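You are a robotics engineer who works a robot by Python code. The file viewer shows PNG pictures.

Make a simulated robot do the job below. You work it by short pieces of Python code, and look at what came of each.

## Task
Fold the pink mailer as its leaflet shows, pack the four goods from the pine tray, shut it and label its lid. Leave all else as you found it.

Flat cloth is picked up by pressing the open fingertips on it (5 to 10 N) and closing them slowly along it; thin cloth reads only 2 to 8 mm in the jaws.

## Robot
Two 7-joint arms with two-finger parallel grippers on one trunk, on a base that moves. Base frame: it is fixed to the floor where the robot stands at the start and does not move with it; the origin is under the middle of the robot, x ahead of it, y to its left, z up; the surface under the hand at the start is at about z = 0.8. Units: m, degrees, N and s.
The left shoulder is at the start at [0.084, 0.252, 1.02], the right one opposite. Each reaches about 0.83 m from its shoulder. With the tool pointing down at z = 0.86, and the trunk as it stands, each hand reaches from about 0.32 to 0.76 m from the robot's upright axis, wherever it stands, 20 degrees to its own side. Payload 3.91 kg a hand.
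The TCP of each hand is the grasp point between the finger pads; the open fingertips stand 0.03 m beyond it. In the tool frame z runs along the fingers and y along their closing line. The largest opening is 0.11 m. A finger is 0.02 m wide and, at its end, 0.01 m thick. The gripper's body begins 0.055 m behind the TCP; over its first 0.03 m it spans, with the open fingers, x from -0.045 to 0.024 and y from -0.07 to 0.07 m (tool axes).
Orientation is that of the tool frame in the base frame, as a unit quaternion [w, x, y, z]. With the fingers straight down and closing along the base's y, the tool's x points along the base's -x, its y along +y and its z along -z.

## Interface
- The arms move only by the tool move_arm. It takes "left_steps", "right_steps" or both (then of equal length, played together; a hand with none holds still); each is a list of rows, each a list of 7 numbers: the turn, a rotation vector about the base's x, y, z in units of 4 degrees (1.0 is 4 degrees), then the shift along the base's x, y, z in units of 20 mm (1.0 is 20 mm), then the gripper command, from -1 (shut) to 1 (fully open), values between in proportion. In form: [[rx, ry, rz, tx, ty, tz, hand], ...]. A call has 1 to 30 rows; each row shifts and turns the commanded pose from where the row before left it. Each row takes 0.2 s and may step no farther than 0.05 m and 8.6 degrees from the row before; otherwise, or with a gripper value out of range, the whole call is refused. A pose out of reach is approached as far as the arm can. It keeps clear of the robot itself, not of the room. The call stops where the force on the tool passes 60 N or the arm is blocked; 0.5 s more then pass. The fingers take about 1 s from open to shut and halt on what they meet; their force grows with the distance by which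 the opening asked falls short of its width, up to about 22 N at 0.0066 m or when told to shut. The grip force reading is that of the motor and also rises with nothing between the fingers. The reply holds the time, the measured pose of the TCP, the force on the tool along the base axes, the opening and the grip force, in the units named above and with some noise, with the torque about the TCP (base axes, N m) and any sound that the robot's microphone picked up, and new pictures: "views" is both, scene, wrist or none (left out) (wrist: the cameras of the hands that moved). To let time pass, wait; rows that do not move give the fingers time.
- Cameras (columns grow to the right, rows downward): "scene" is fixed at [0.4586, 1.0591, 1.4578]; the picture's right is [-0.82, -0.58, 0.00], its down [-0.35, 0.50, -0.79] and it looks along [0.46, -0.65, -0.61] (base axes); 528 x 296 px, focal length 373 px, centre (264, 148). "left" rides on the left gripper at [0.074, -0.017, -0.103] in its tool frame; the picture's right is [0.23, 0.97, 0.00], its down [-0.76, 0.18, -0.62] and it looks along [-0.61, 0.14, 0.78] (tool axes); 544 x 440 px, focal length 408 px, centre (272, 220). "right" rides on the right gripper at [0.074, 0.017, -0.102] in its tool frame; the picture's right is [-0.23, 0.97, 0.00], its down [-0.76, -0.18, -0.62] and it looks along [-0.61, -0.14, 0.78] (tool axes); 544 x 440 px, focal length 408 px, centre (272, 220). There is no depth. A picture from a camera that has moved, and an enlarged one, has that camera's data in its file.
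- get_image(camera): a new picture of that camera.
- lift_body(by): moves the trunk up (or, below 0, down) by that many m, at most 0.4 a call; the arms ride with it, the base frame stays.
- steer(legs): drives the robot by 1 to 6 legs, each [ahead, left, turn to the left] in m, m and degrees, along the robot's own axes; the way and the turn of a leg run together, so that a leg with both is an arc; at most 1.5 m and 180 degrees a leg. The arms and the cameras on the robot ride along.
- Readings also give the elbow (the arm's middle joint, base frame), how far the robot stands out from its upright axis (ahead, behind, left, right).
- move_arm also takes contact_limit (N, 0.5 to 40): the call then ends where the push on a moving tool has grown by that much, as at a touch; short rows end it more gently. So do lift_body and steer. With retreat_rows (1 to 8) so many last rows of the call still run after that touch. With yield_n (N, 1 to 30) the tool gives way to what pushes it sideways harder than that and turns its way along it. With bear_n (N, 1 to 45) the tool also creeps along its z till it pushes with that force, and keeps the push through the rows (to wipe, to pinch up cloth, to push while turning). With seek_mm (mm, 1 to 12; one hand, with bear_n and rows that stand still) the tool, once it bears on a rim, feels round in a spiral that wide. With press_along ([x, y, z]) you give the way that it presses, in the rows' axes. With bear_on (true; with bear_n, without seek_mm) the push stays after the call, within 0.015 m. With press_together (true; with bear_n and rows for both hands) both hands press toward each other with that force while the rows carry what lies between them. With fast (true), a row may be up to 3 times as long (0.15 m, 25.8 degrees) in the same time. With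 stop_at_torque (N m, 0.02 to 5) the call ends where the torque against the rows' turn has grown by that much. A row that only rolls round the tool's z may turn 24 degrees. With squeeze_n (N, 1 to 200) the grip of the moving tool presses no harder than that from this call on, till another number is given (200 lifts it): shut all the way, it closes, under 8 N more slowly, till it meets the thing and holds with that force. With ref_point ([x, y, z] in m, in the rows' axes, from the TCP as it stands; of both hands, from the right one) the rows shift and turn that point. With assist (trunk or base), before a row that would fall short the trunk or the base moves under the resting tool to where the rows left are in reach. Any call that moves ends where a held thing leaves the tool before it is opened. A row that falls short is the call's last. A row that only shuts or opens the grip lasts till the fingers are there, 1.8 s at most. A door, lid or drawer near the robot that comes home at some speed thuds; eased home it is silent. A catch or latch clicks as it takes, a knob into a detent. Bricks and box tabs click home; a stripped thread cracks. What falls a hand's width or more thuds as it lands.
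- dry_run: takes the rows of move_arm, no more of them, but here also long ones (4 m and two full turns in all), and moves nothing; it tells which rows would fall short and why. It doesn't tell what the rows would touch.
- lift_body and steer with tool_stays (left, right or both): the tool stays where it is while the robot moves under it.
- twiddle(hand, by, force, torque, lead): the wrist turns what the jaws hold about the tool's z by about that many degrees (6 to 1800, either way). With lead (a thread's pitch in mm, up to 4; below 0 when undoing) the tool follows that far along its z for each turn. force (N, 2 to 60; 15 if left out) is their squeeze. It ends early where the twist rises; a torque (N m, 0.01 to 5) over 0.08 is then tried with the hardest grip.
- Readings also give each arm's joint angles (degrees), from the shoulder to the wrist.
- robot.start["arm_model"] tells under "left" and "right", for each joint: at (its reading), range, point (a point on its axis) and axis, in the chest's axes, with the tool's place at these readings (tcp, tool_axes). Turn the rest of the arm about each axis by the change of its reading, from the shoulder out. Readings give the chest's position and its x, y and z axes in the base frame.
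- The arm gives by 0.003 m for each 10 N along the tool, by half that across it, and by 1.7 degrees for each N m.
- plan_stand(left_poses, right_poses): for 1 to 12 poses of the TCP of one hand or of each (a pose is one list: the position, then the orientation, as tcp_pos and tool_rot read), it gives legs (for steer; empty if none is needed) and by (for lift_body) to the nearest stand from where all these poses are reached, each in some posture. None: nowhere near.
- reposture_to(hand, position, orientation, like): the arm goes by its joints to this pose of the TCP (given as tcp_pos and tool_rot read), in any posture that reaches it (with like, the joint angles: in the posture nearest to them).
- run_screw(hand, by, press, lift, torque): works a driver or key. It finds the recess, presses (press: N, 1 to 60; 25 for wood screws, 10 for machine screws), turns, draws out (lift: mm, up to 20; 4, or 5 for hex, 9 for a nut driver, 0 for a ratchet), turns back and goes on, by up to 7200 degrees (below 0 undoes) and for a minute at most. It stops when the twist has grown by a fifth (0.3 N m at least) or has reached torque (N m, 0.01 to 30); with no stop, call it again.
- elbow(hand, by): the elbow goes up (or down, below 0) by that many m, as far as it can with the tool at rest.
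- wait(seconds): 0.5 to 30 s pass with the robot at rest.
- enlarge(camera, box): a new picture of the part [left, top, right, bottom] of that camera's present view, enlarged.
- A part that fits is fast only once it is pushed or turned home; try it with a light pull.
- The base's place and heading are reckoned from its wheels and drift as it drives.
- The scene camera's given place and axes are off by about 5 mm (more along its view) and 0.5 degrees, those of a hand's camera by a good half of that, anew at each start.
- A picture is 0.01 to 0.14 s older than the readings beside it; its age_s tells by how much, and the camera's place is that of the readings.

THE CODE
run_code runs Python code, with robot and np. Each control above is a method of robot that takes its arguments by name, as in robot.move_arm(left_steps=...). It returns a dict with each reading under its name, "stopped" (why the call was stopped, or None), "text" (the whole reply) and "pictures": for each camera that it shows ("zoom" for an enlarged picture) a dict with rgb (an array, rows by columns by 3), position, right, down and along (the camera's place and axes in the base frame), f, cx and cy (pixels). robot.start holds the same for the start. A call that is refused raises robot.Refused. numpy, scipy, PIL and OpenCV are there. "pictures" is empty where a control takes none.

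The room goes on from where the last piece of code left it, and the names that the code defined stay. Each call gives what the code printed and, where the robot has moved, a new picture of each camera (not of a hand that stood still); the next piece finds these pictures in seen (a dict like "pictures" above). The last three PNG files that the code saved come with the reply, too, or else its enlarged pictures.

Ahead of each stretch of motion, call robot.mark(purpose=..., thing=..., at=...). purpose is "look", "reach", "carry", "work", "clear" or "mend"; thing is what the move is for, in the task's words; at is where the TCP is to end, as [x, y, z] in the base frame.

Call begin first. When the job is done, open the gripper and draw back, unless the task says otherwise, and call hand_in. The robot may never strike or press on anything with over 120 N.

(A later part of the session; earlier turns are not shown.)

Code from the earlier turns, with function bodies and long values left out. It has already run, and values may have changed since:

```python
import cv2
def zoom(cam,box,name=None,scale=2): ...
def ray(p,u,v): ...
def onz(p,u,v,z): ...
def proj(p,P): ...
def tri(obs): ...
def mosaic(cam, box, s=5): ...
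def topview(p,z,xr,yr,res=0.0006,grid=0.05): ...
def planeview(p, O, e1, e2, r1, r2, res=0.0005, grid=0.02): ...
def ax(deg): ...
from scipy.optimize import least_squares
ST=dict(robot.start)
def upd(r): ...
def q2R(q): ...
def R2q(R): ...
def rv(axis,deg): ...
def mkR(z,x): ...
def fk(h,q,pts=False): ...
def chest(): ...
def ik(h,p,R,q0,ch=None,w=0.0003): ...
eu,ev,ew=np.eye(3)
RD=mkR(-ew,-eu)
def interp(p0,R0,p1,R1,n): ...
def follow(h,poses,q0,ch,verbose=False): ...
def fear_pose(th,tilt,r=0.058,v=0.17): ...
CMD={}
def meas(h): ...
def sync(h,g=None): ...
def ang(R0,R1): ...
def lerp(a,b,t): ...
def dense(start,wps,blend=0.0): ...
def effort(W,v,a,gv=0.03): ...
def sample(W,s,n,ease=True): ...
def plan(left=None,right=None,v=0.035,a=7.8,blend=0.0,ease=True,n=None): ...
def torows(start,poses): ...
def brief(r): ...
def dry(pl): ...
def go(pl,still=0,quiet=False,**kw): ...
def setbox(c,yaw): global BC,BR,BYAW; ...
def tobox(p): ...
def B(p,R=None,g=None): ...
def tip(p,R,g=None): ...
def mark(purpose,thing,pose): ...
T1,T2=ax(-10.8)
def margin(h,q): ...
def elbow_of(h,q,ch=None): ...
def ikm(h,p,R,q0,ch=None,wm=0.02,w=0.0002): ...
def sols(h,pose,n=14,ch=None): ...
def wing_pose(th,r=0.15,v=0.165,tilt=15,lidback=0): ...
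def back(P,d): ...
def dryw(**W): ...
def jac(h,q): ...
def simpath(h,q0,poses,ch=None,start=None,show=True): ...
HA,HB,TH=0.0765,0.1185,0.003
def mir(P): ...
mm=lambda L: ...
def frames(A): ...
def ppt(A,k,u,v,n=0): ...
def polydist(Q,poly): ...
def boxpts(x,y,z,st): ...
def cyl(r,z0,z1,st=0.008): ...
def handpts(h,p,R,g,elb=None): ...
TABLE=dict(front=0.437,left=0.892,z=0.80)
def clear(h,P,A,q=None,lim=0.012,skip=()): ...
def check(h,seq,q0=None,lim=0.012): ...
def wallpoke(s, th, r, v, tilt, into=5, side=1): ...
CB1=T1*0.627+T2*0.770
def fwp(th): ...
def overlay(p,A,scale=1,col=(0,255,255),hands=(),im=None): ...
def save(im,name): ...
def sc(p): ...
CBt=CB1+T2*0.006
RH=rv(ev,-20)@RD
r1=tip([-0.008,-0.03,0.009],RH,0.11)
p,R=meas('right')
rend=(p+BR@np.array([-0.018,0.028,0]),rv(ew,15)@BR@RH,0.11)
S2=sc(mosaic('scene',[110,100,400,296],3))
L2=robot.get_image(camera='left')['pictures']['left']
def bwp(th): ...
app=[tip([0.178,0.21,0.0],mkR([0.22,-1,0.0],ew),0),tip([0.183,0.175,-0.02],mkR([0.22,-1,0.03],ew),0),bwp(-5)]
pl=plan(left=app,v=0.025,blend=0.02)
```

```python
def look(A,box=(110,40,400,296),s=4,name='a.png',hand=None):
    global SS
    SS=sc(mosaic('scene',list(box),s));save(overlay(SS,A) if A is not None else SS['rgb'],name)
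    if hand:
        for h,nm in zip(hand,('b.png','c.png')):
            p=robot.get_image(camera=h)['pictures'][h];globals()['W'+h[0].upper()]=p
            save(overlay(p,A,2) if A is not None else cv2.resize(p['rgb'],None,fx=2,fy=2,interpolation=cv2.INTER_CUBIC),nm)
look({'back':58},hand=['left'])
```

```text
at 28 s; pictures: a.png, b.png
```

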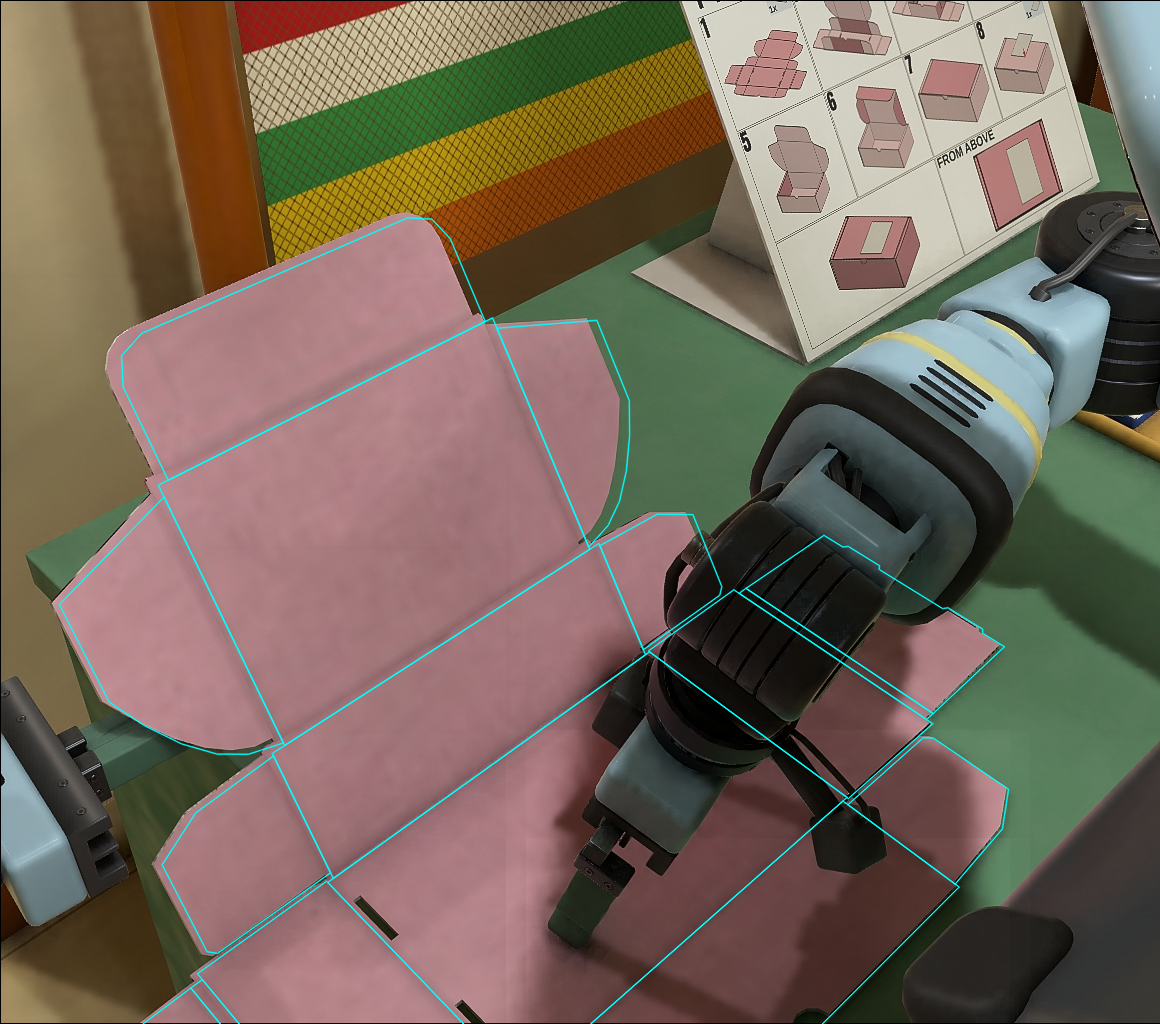

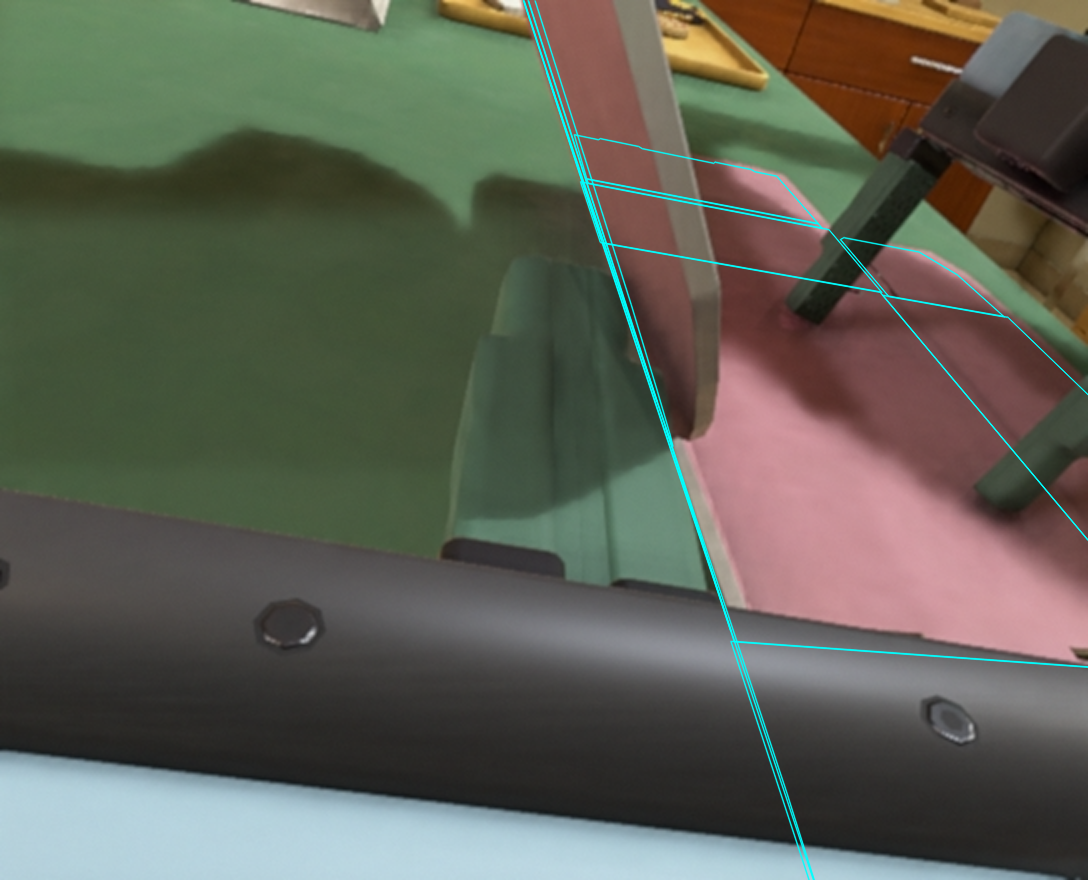

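```python
for a in (105,110,115,120,125): print(a,clear('right',(*meas('right'),0.11),{'back':a},ST['right_joint angles'],0.02,skip=('base',)))
def bwp2(th): return wallpoke(1,th,0.105,0.108,np.interp(th,[0,90],[13,-10]),np.interp(th,[60,90],[5,8]))
check('left',[(bwp2(t),{'back':t}) for t in(70,90,105,115)])
r=go(plan(left=[bwp2(t) for t in range(65,116,5)],v=0.015),still=3)
look({'back':113},box=(110,40,400,296),s=3,hand=['left'])
r=go(plan(left=[bwp2(t) for t in range(110,79,-5)],v=0.015),still=2)
look({'back':90},box=(110,40,400,296),s=3,name='c.png')
```

```text
105 ['f+/TABLE 3', 'f-/TABLE 3']
110 ['f+/TABLE 3', 'f-/TABLE 3', 'arm/lid 17', 'arm/tuck 11', 'arm/wingR 19']
115 ['f+/TABLE 3', 'f-/TABLE 3', 'wrist/lid 18', 'wrist/tuck 6', 'arm/lid 2', 'arm/tuck -1', 'arm/wingR 3']
120 ['f+/TABLE 3', 'f-/TABLE 3', 'body/lid 6', 'wrist/lid 5', 'wrist/tuck -1', 'arm/lid -1', 'arm/tuck 10', 'arm/wingR -0']
125 ['f+/TABLE 3', 'f-/TABLE 3', 'body/lid -1', 'wrist/lid -1', 'wrist/tuck -1', 'arm/lid 1', 'arm/tuck 19', 'arm/wingR -1']
[0.13  0.138 0.097] [90, 35, -41, 63, 139, -85, 99]  f+/lid 1, f+/wingL -1, f-/lid 9, f-/wingL 9
[0.092 0.137 0.112] [89, 42, -42, 78, 137, -80, 106]  f+/lid -0, f+/wingL -1, f-/lid 10, f-/wingL 10
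[0.065 0.137 0.113] [85, 48, -41, 89, 136, -73, 110]  f+/lid 2, f+/wingL -1, f-/lid 10, f-/wingL 10
[0.047 0.137 0.109] [82, 52, -41, 95, 136, -69, 111]  f+/lid 2, f+/wingL -1, f-/lid 10, f-/wingL 9
t=30.4 stopped=None
 l p=[0.0465 0.1385 0.1075] F=[ 2.6 -1.5  0.5] T=[-0.03 -0.04  0.05] open=0.0003 grip=17.1 q=[81, 51, -39, 95, 135, -69, 111]
 r p=[-0.0314 -0.0095  0.0352] F=[ 0.2 -2.1 13.1] T=[-0.1  -0.03  0.12] open=0.1100 grip=0.0 q=[125, 10, -91, 110, 71, -87, 85]
 left joints allow a turn about the tool's z of: [300.0, -70.0]
  err left [-0.4  1.3 -1.9] 0.4
t=32.1 stopped=None
 l p=[0.1152 0.1389 0.1045] F=[ 0.5  1.2 -0.3] T=[ 0.   -0.01 -0.01] open=0.0003 grip=17.5 q=[90, 38, -40, 69, 137, -84, 103]
 r p=[-0.0315 -0.0095  0.0352] F=[-0.2 -2.  12.8] T=[-0.13  0.01  0.12] open=0.1100 grip=0.0 q=[125, 10, -91, 110, 71, -87, 85]
 left joints allow a turn about the tool's z of: [280.0, -80.0]
  err left [ 3.5  0.7 -1.3] 0.3
at 32 s; pictures: scene, left, a.png, b.png, c.png
```

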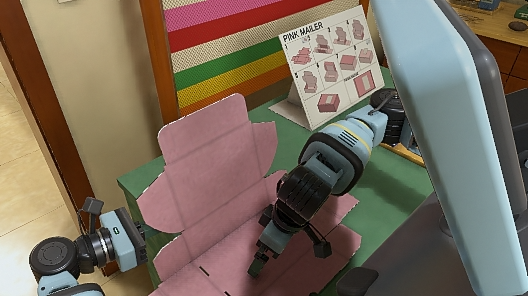

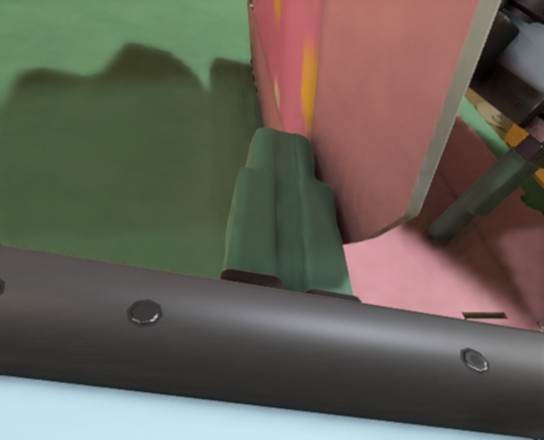

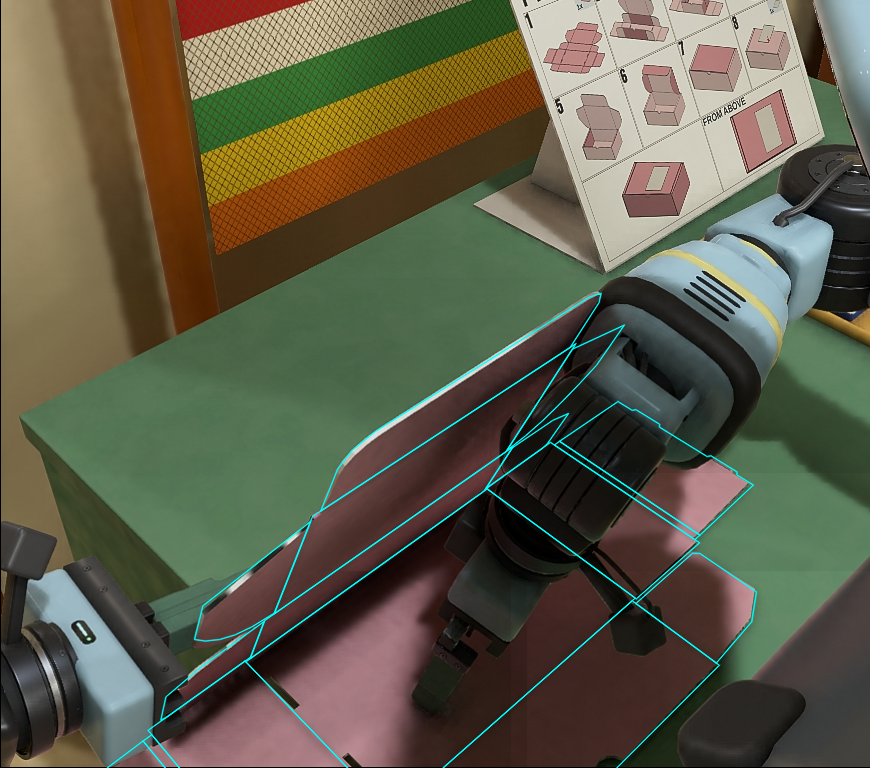

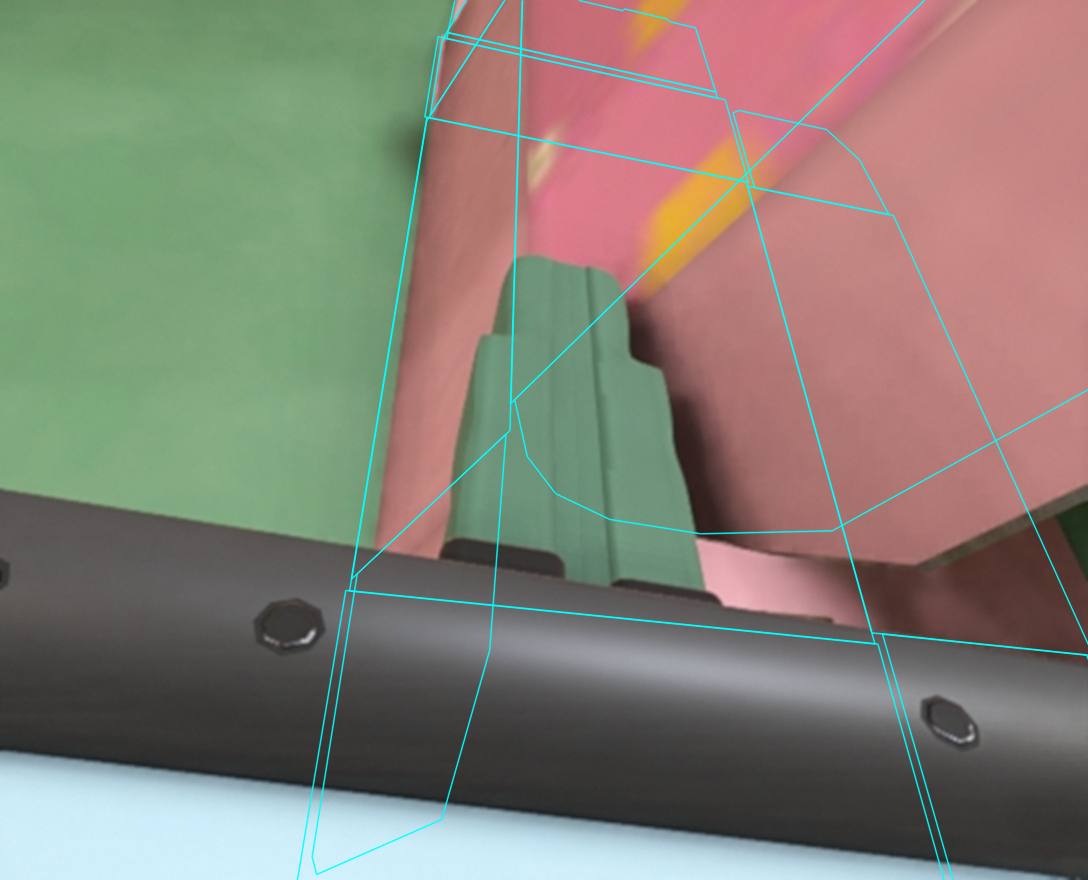

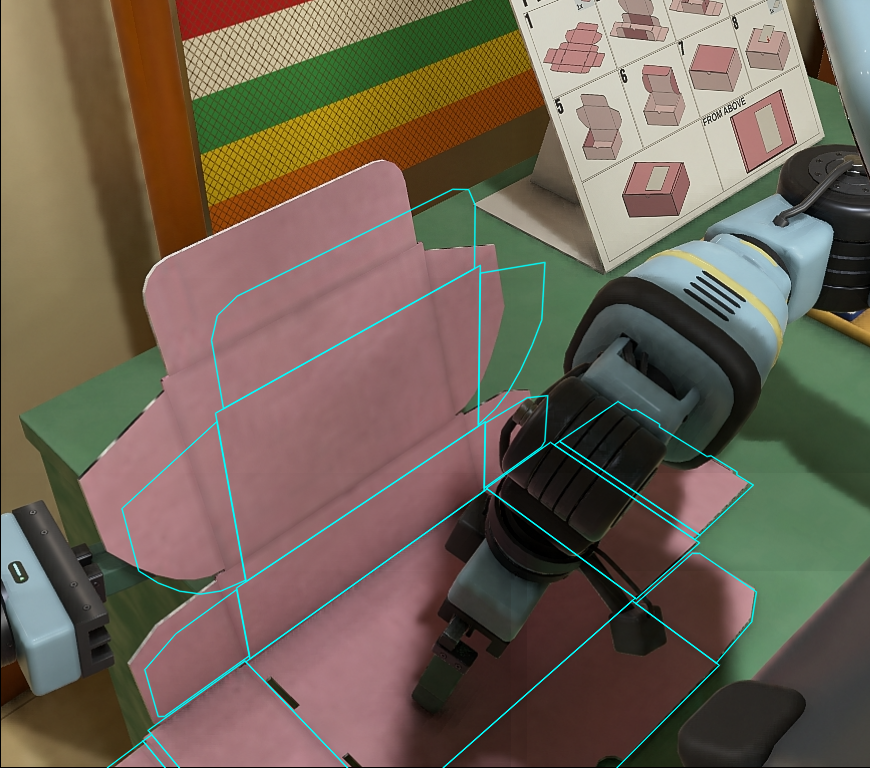

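```python
r=upd(robot.wait(seconds=1));brief(r)
z=zoom('left',[200,60,420,300],'a.png',2)
def fit(obs,A0,free,pose=False,show=True):
    # obs: (pic, panel, u, v, px, py)
    c0,y0=BC.copy(),BYAW
    def f(x):
        A=dict(A0);A.update({k:x[i] for i,k in enumerate(free)})
        c,y=c0,y0
        if pose: c=c0+rv(ew,y0)@np.r_[x[-3:-1]/1000,0];y=y0+x[-1]
        R=rv(ew,y);F=frames(A)
        return np.concatenate([(proj(p,c+R@(F[k][0]@np.array([u/1000,v/1000,0])+F[k][1]))-[px,py]) for p,k,u,v,px,py in obs])
    x0=np.r_[[A0.get(k,0) for k in free],[0,0,0] if pose else []]
    s=least_squares(f,x0);A=dict(A0);A.update({k:round(float(s.x[i]),1) for i,k in enumerate(free)})
    if show: print(A,'pose(mm,mm,deg)',s.x[len(free):].round(1),'res',s.fun.round(0))
    return A,s.x[len(free):]
A,dp=fit([(SS,'lid',301.5,107.5,163,378),(SS,'lid',301.5,-107.5,422,243),(SS,'back',152.5,115,217,582),(SS,'lid',152.5,-107.5,462,413),(SS,'wingL',272,174.5,80,477),(SS,'wingR',272,-174.5,494,245),(SS,'bearL',135,187,130,662),
 (SS,'base',56,112,270,678),(SS,'base',25,112,297,707),(SS,'innerR',-71,-277,752,484),(SS,'fearR',-135,-187,755,592),(SS,'front',-153.5,-115,717,665),(SS,'base',76.5,117,245,662)],{'back':78},['back','lid','wingL','wingR'],True)
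```

```text
t=33.1 stopped=None
 l p=[0.1151 0.139  0.1046] F=[-0.3 -0.1 -1.3] T=[ 0.    0.   -0.01] open=0.0003 grip=17.4 q=[90, 38, -40, 69, 137, -84, 103]
 r p=[-0.0315 -0.0095  0.0352] F=[-0.5 -1.4 12.6] T=[-0.1   0.    0.13] open=0.1100 grip=0.1 q=[125, 10, -91, 110, 71, -87, 85]
 
{'back': 76.7, 'lid': -1.5, 'wingL': 2.3, 'wingR': -0.3} pose(mm,mm,deg) [-0.2  1.9  0.4] res [-1.  2.  0. -0.  2. -4. -2.  5.  0. -0.  0. -1.  2. -0. -1. -1.  0. -1. -1.  1. -1. -0.  1.  1.  1.  1.]
at 33 s; pictures: scene, a.png
```

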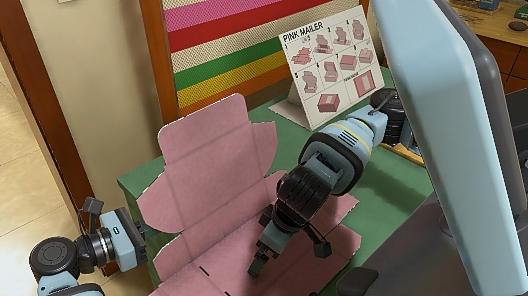

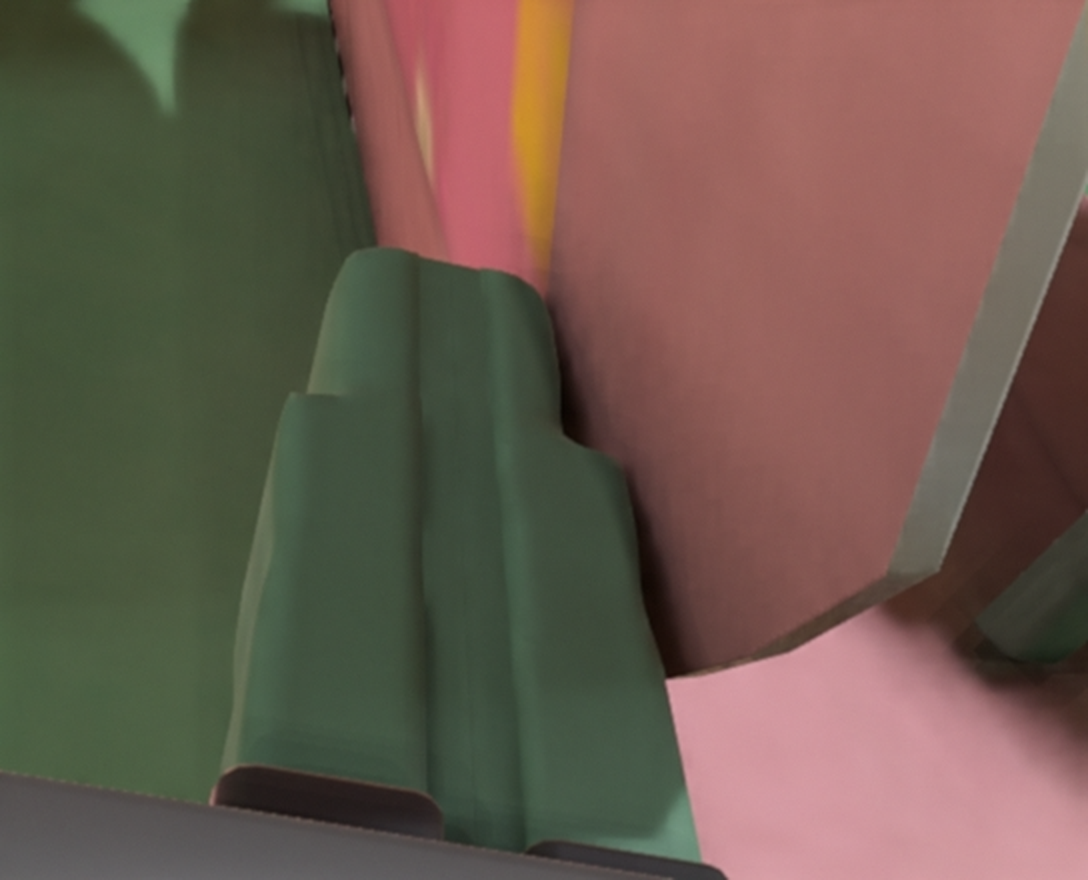

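```python
setbox(BC+T2*0.001,-10.6)
def rolled(h,deg,edge=+1):
    p,R=meas(h);c=p+0.03*R[:,2]+edge*0.01*R[:,0];Q=rv(R[:,1],deg)
    return (c+Q@(p-c),Q@R,CMD[h][2])
P=rolled('right',-22);print(tobox(P[0]),P[1][:,2]@BR)
q=check('right',[(P,{'back':a}) for a in(125,130,135)],lim=0.015)
check('left',[(bwp2(t),{'back':t}) for t in(120,132)])
pl=plan(right=[rolled('right',-d) for d in(6,12,17,22)],a=5);dry(pl)
```

```text
[-0.0429 -0.0136  0.0327] [ 0.6344  0.1795 -0.7519]
[-0.043 -0.014  0.033] [126, 10, -99, 124, 45, -89, 101]  f+/base 1, f+/TABLE 4, f-/base 1, f-/TABLE 4, arm/tuck 6
[-0.043 -0.014  0.033] [126, 10, -99, 124, 45, -89, 101]  f+/base 1, f+/TABLE 4, f-/base 1, f-/TABLE 4, arm/lid 7, arm/tuck -1, arm/wingR 11
[-0.043 -0.014  0.033] [126, 10, -99, 124, 45, -89, 101]  f+/base 1, f+/TABLE 4, f-/base 1, f-/TABLE 4, body/lid 4, body/tuck 14, wrist/lid 11, wrist/tuck -1, arm/lid -1, arm/tuck -1, arm/wingR 4
[0.038 0.137 0.107] [79, 53, -38, 98, 134, -67, 113]  f+/lid 2, f+/wingL -1, f-/lid 9, f-/wingL 9, body/wingL 11
[0.018 0.137 0.097] [74, 57, -37, 105, 134, -61, 113]  f+/lid 2, f+/wingL -1, f-/lid 8, f-/wingL 8, body/wingL 9
dry 6 rows (every 1): every row is in reach
at 33 s; pictures: scene
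```

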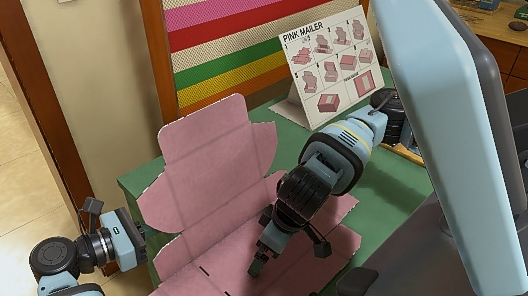

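```python
pl=plan(right=[rolled('right',-d) for d in(6,12,18,25)],a=5);dry(pl)
mark('work','pink mailer',pl['right'][-1])
r=go(pl,bear_n=13,press_along=[0,0,-1],bear_on=True)
mark('work','back wall of the pink mailer',bwp2(131))
r=go(plan(left=[bwp2(t) for t in range(86,132,5)],v=0.018),still=4)
look({'back':129},box=(110,40,400,296),s=3,hand=['left'])
r=go(plan(left=[bwp2(t) for t in range(126,79,-5)],v=0.018),still=2)
look({'back':90},box=(110,40,400,296),s=3,name='c.png')
```

```text
dry 7 rows (every 1): every row is in reach
t=34.9 stopped=None
 l p=[0.1157 0.1377 0.1046] F=[0.2 0.4 0.5] T=[0.02 0.01 0.  ] open=0.0003 grip=17.7 q=[90, 38, -40, 69, 137, -84, 103]
 r p=[-0.0452 -0.0137  0.0318] F=[-0.5 -2.8 11.2] T=[ 0.17 -0.11 -0.21] open=0.1099 grip=0.0 q=[124, 10, -100, 126, 40, -91, 102]
 right joints allow a turn about the tool's z of: [150.0, -170.0]
  err right [-0.7  0.5 -0.2] 0.4
t=37.2 stopped=None
 l p=[0.02   0.1396 0.0975] F=[1.  0.9 1. ] T=[0.02 0.   0.02] open=0.0003 grip=17.5 q=[75, 57, -37, 104, 135, -61, 112]
 r p=[-0.0451 -0.0126  0.0311] F=[ 0.2 -1.9 11.7] T=[ 0.2  -0.09  0.01] open=0.1099 grip=0.1 q=[124, 10, -100, 126, 40, -90, 102]
 left joints allow a turn about the tool's z of: [300.0, -70.0]
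  err left [ 1.3  2.2 -0.1] 0.3
t=39.0 stopped=None
 l p=[0.11   0.1399 0.104 ] F=[ 0.4 -0.1 -0.9] T=[-0.    0.02 -0.02] open=0.0003 grip=17.2 q=[89, 38, -40, 70, 137, -84, 103]
 r p=[-0.0451 -0.0125  0.0311] F=[ 0.6 -2.7 12.3] T=[ 0.2  -0.13  0.03] open=0.1099 grip=0.0 q=[124, 10, -100, 126, 40, -90, 102]
 left joints allow a turn about the tool's z of: [290.0, -80.0]
  err left [ 0.4  2.3 -2.5] 0.4
at 39 s; pictures: scene, right, left, a.png, b.png, c.png
```

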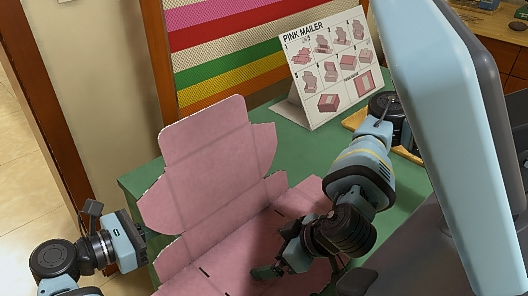

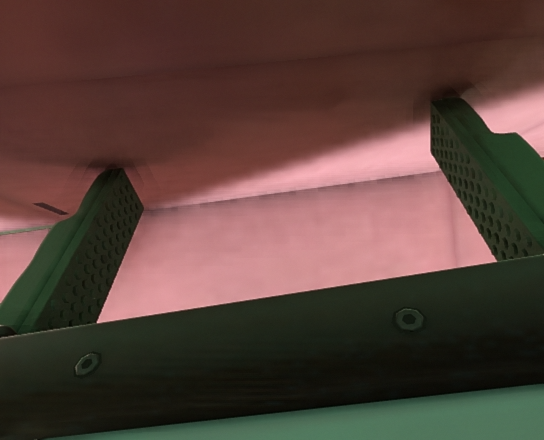

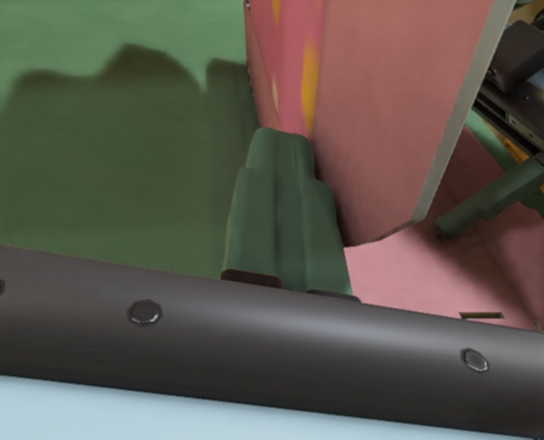

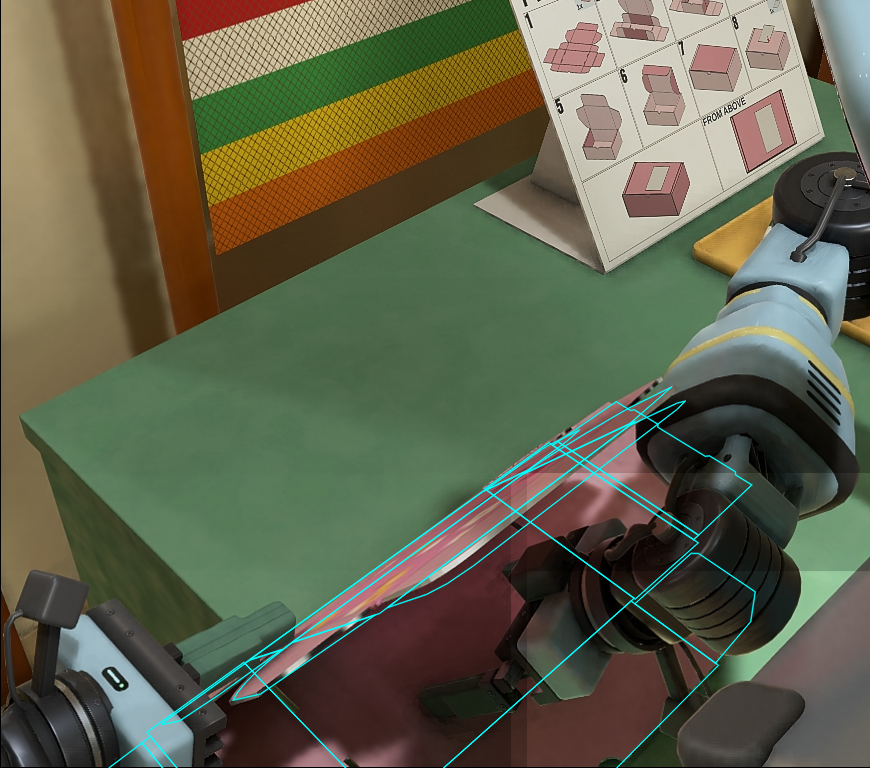

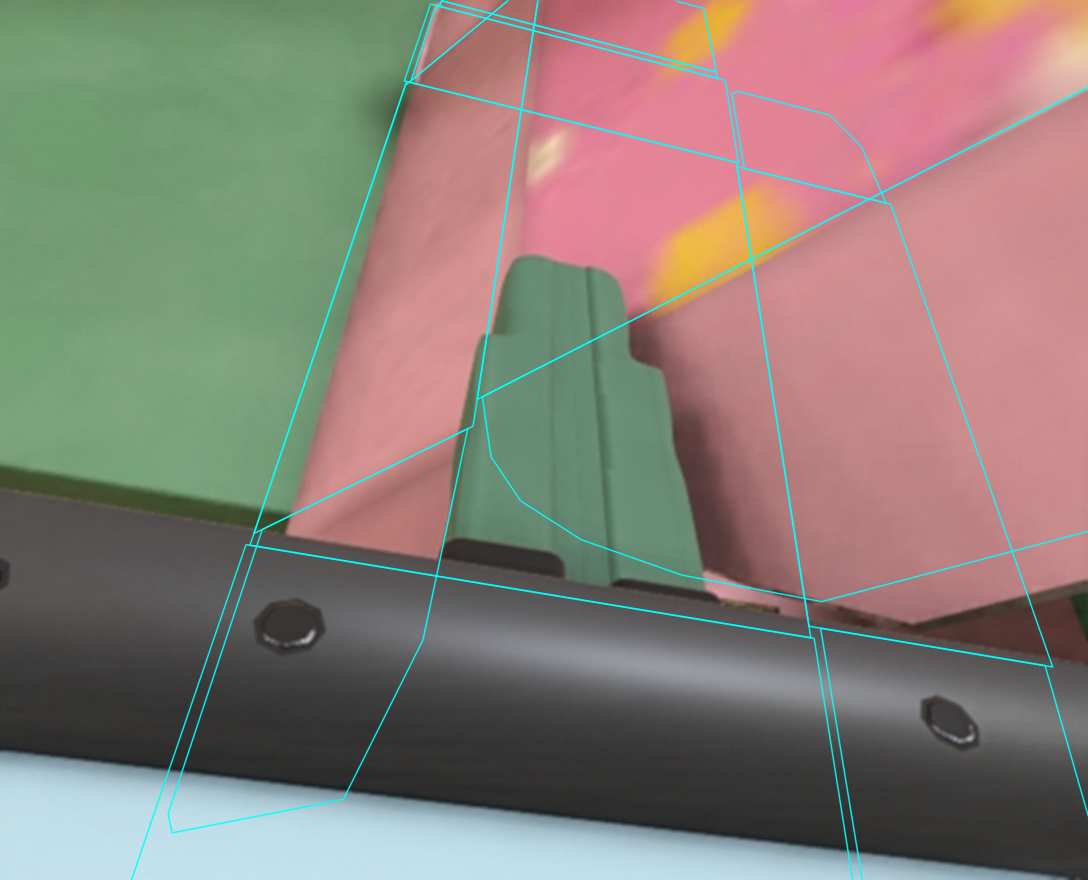

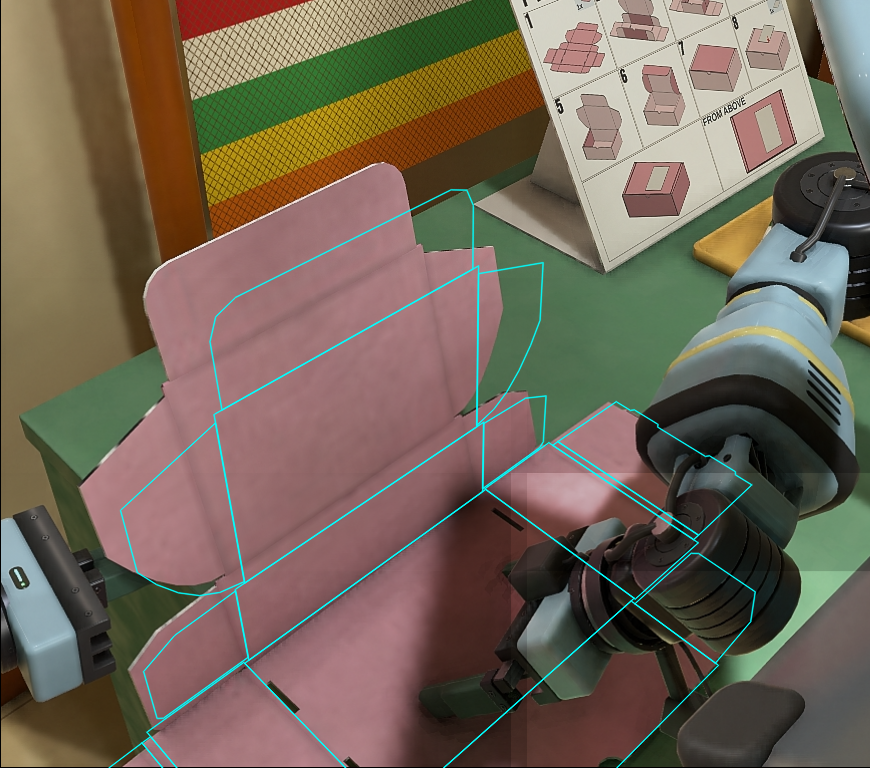

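```python
mark('clear','back wall of the pink mailer',bwp(55))
r=go(plan(left=[bwp2(t) for t in (75,70,65,60)]+[bwp(55)],v=0.015),still=2)
look({'back':70},box=(110,40,400,296),s=3,hand=['left'])
```

```text
t=40.5 stopped=None
 l p=[0.1571 0.145  0.0799] F=[-0.3  0.7 -1.1] T=[0.03 0.03 0.01] open=0.0003 grip=16.8 q=[90, 30, -37, 52, 139, -88, 95]
 r p=[-0.0451 -0.0125  0.0311] F=[-0.7 -1.1 12. ] T=[ 0.19 -0.13  0.03] open=0.1099 grip=0.2 q=[124, 10, -100, 126, 40, -90, 102]
 left joints allow a turn about the tool's z of: [270.0, -80.0]
  err left [ 2.8  1.6 -1.9] 0.3
at 41 s; pictures: scene, left, a.png, b.png
```

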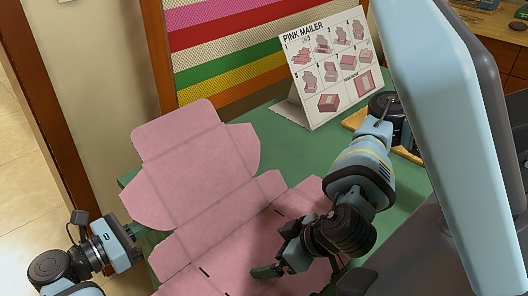

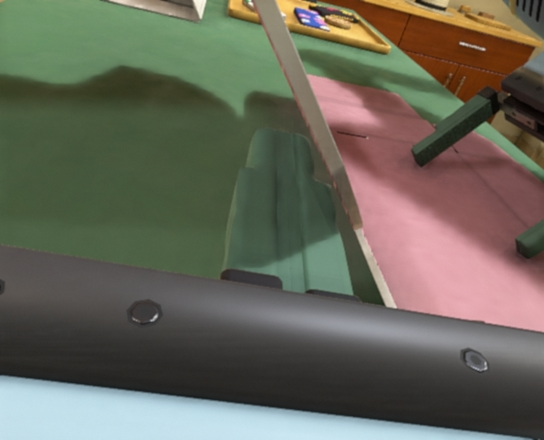

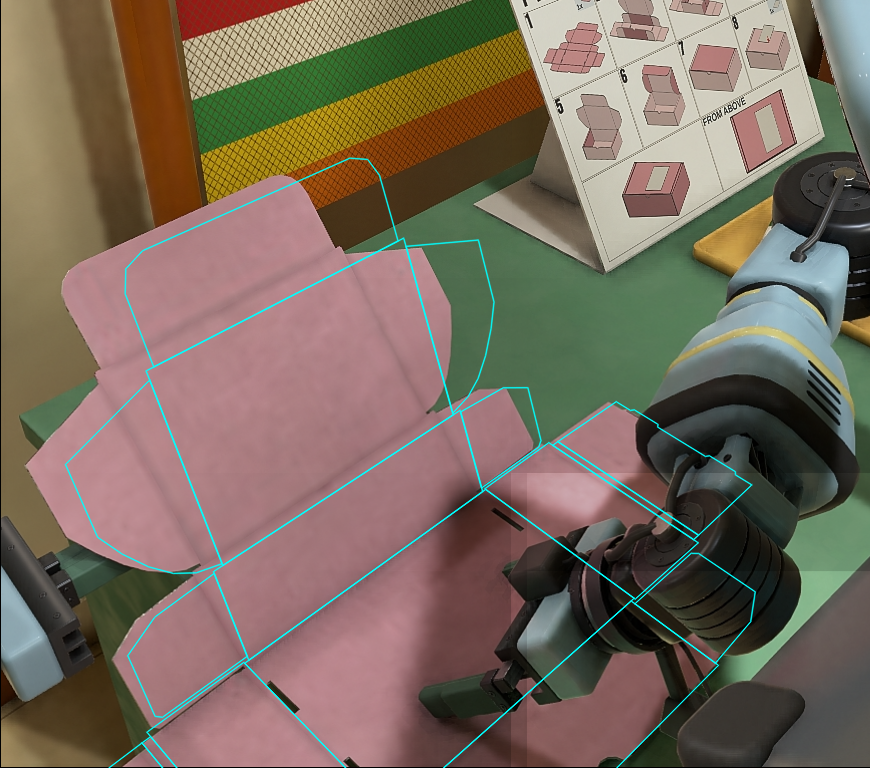

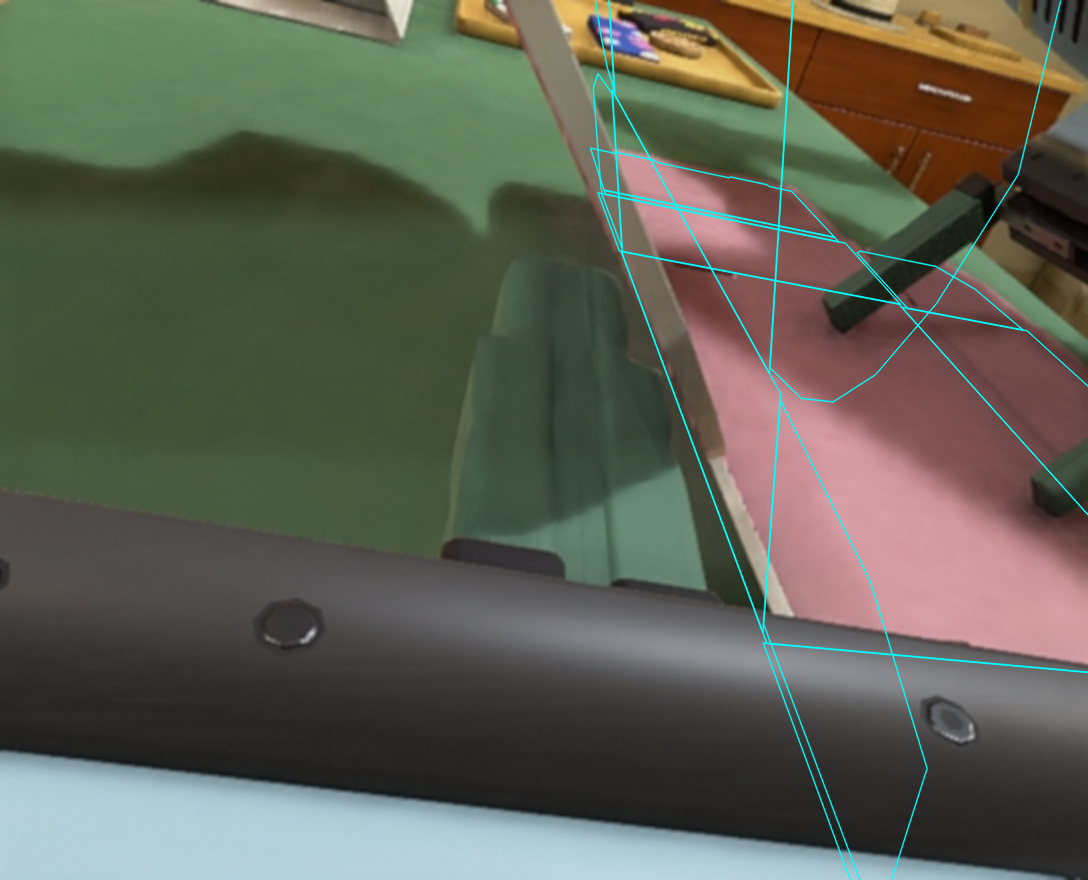

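```python
A,dp=fit([(SS,'lid',301.5,107.5,97,371),(SS,'lid',301.5,-107.5,342,247),(SS,'back',152.5,115,192,572),(SS,'lid',152.5,-107.5,427,412),(SS,'wingL',272,174.5,25,465),(SS,'wingR',272,-174.5,422,249),(SS,'bearL',135,187,113,658),
 (SS,'base',56,112,269,682),(SS,'base',25,112,297,711),(SS,'base',56,-112,494,510),(SS,'innerR',71,-277,610,402),(SS,'base',76.5,117,244,666)],{'back':55},['back','lid','wingL','wingR'],True)
z=zoom('left',[250,100,400,240],'a.png',2)
z=zoom('scene',[110,190,200,260],'b.png',2)
r=upd(robot.wait(seconds=3));brief(r)
look(A,box=(110,40,400,296),s=3,name='c.png')
```

```text
{'back': 49.5, 'lid': 2.4, 'wingL': -4.8, 'wingR': -0.5} pose(mm,mm,deg) [-0.7  2.7  1. ] res [ 0.  3.  1.  0.  1. -0.  0.  4. -0. -1. -1. -1. -0. -1. -1. -1. -0. -1. -0. -1. -0. -1.  0.  2.]
t=43.5 stopped=None
 l p=[0.1569 0.1453 0.0797] F=[ 0.  -0.6 -0.5] T=[-0.02  0.01 -0.01] open=0.0003 grip=17.3 q=[90, 30, -37, 52, 139, -88, 95]
 r p=[-0.0451 -0.0125  0.0311] F=[ 0.7 -2.2 12.1] T=[ 0.18 -0.12  0.01] open=0.1099 grip=0.0 q=[124, 10, -100, 126, 40, -90, 102]
at 44 s; pictures: scene, a.png, b.png, c.png
```

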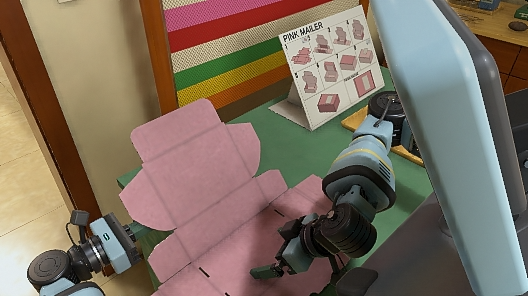

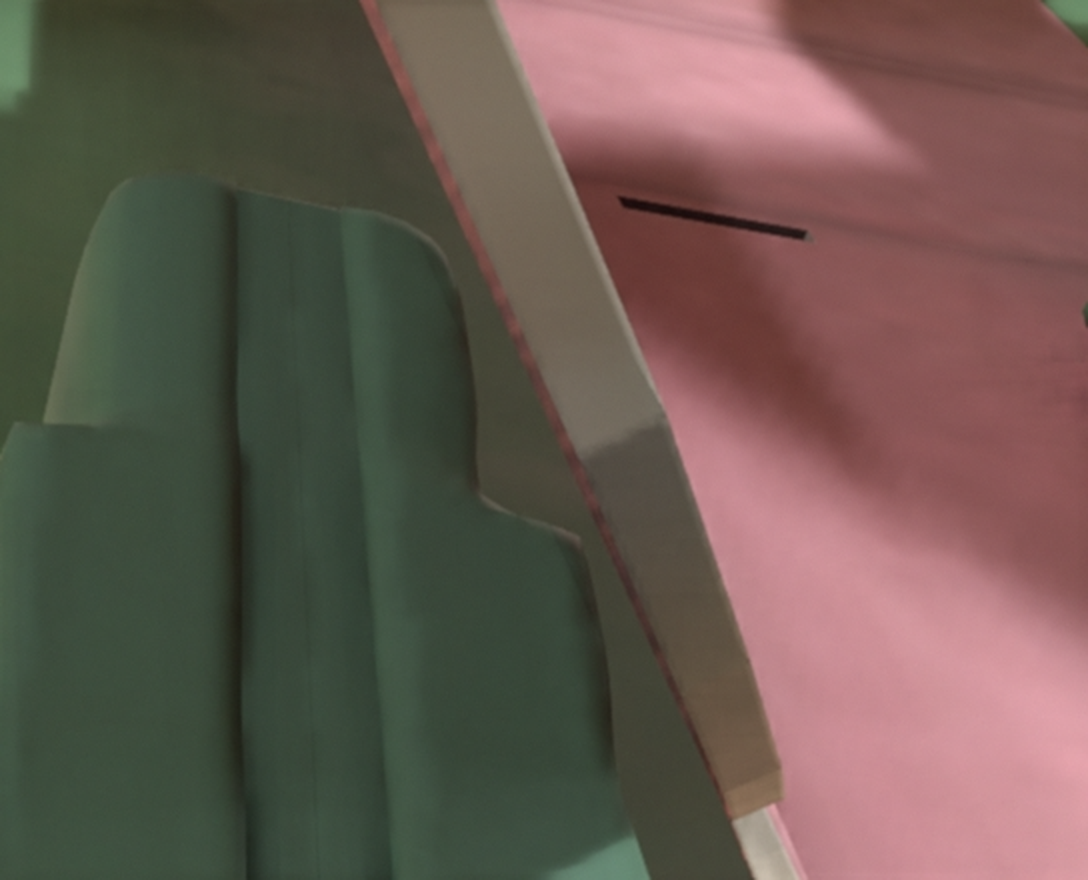

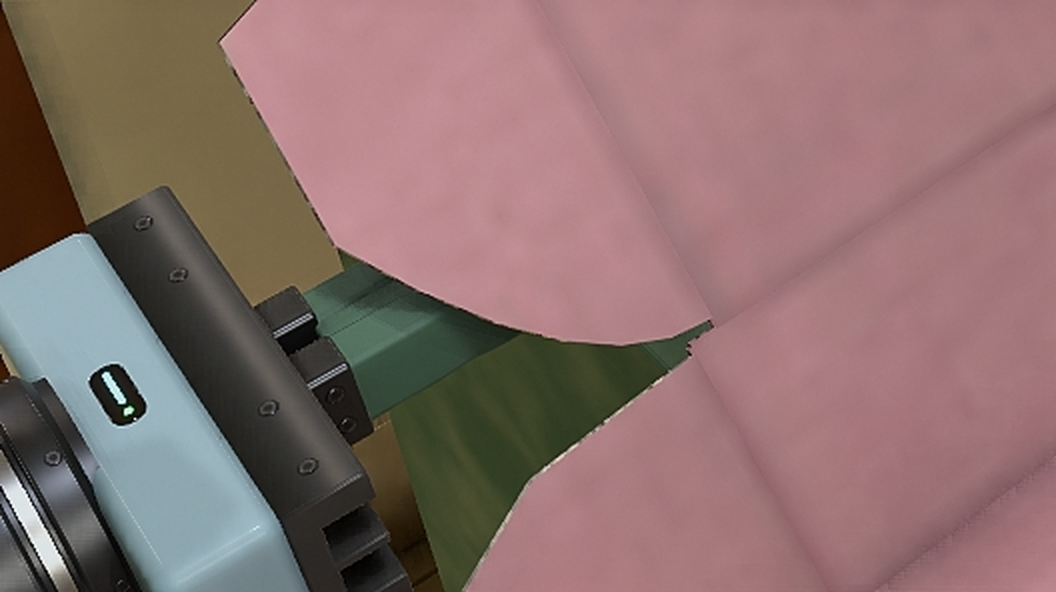

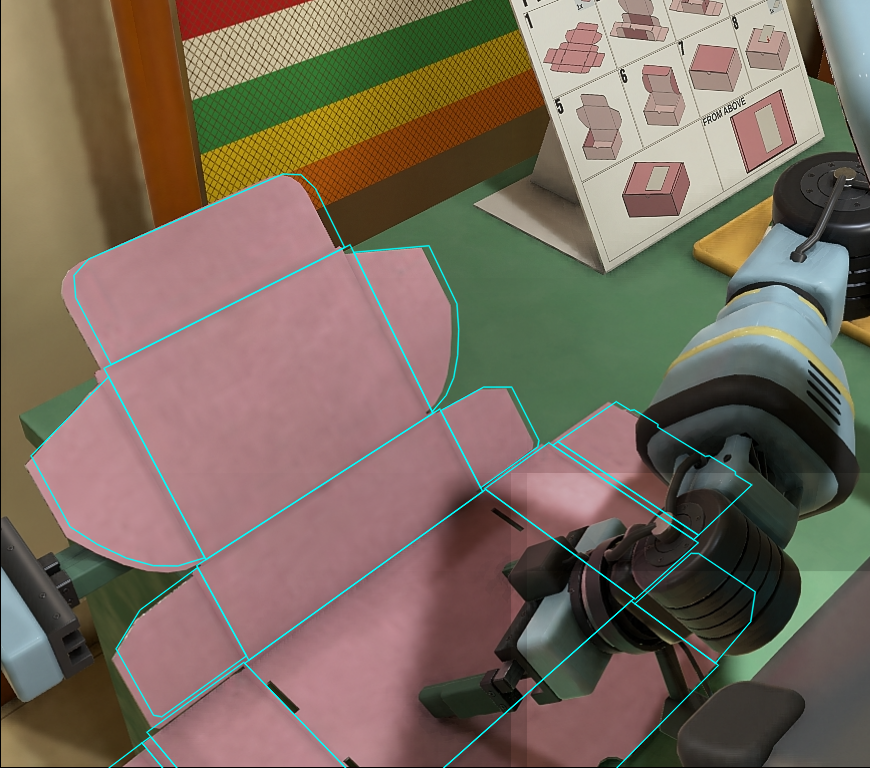

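```python
setbox(BC+BR@np.array([-0.0007,0.0022,0]),BYAW+0.9)
def poke(A,k,u,v,R,g=0.0,face=-1,gap=0.0,finger=0):
    # put the fingertip so that its foremost corner touches panel k at flat place (u,v), on its outer (-1) or inner (+1) face
    Rk,t=frames(A)[k];n=-face*Rk[:,2];P=Rk@np.array([u,v,face*(TH/2+gap)])+t
    cy=0 if finger==0 else finger*(g/2+0.005);hy=0.0075 if finger==0 else 0.0025
    sup=0.0075*abs(R[:,0]@n)+hy*abs(R[:,1]@n)+0.0025-0.0025*(R[:,2]@n)
    soft=lambda x:np.tanh(x/0.25)
    c=P-n*sup
    lat=-(0.0075*soft(R[:,0]@n)*R[:,0]+hy*soft(R[:,1]@n)*R[:,1]);lat-=n*(lat@n)
    return tip(c+lat-cy*R[:,1],R,g)
def fwp(th):
    z=[np.interp(th,[0,60,100],[0.3,0.25,0.1]),-1,np.interp(th,[0,40,90,135,170],[0.04,-0.02,-0.35,-0.7,-0.9])]
    P=poke({'front':th},'front',-HA-0.06,np.interp(th,[25,50],[0.121,0.106]),mkR(z,ew));return P
A0={'back':48}
lseq=[wallpoke(1,52,0.11,0.205,0),tip([0.0,0.225,0.085],mkR([0.1,-1,-0.15],ew),0),tip([-0.165,0.215,0.045],mkR([0.3,-1,-0.08],ew),0),tip([-0.158,0.19,-0.02],mkR([0.3,-1,0.04],ew),0),fwp(-7)]
check('left',[(P,A0) for P in lseq]+[(fwp(t),dict(A0,front=t)) for t in(0,20,40,60,90,110,135,165)])
RS=mkR([0,np.sin(np.radians(18)),-np.cos(np.radians(18))],-ev)
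p,R=meas('right')
rseq=[(p+[0,0,0.03],R,0.11),tip([-0.01,-0.19,0.06],lerp((p,BR.T@R,0),(p,RS,0),0.75)[1]),tip([0,-0.232,0.03],RS),tip([0,-0.232,0.010],RS)]
check('right',[(P,A0) for P in rseq])
pl=plan(left=lseq,right=rseq,blend=0.03,v=0.03);dry(pl)
dryw(left=lseq+[fwp(t) for t in(0,30,60,90,110,135,165)])
```

```text
[0.159 0.235 0.077] [94, 34, -36, 38, 140, -101, 90]  
[-0.003  0.255  0.089] [53, 71, -20, 101, 152, -66, 96]  
[-0.174  0.244  0.047] [-23, 53, 39, 132, 148, -57, 88]  
[-0.167  0.219 -0.021] [-10, 51, 16, 123, 148, -57, 75]  
[-0.141  0.15  -0.019] [3, 52, 0, 127, 142, -44, 79]  f+/front 9, f+/fearL 7, f+/TABLE 7, f-/front 10, f-/fearL 7, f-/TABLE 10
[-0.145  0.149 -0.011] [2, 52, 1, 129, 142, -43, 80]  f+/front 2, f+/fearL -1, f+/TABLE 6, f-/front 5, f-/fearL -1, f-/TABLE 9
[-0.149  0.148  0.01 ] [0, 56, 4, 133, 142, -41, 83]  f+/front 4, f+/fearL 2, f+/TABLE 5, f-/front 4, f-/fearL -1, f-/TABLE 8
[-0.14   0.139  0.03 ] [4, 61, 3, 135, 142, -37, 88]  f+/front 5, f+/fearL 6, f-/front -1, f-/fearL -1
[-0.125  0.134  0.049] [11, 72, 0, 138, 140, -30, 97]  f+/front 7, f+/fearL 9, f-/front -1, f-/fearL -1, body/fearL 7
[-0.092  0.133  0.07 ] [45, 76, -22, 133, 129, -39, 118]  f+/front 9, f+/fearL 11, f-/front -0, f-/fearL -1, body/fearL 9
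[-0.069  0.129  0.078] [62, 71, -30, 130, 118, -50, 132]  f+/front 8, f+/fearL 10, f-/front -1, f-/fearL -1
[-0.046  0.126  0.069] [72, 65, -36, 126, 108, -59, 141]  f+/front 5, f+/fearL 9, f-/front -1, f-/fearL 2
[-0.027  0.123  0.045] [76, 61, -41, 122, 101, -64, 144]  f+/front 1, f+/fearL 6, f-/front -1, f-/fearL 3
[-0.045 -0.014  0.061] [127, 11, -96, 126, 45, -92, 100]  
[-0.015 -0.201  0.087] [137, 52, -97, 123, 96, -64, -3]  
[ 0.    -0.241  0.059] [134, 51, -98, 112, 105, -72, -33]  
[ 0.    -0.241  0.039] [132, 51, -99, 112, 103, -70, -33]  f+/innerR 4, f+/TABLE 7, f-/innerR 4, f-/TABLE 7
dry 20 rows (every 1): every row is in reach
every row is in reach
at 44 s; pictures: scene
```

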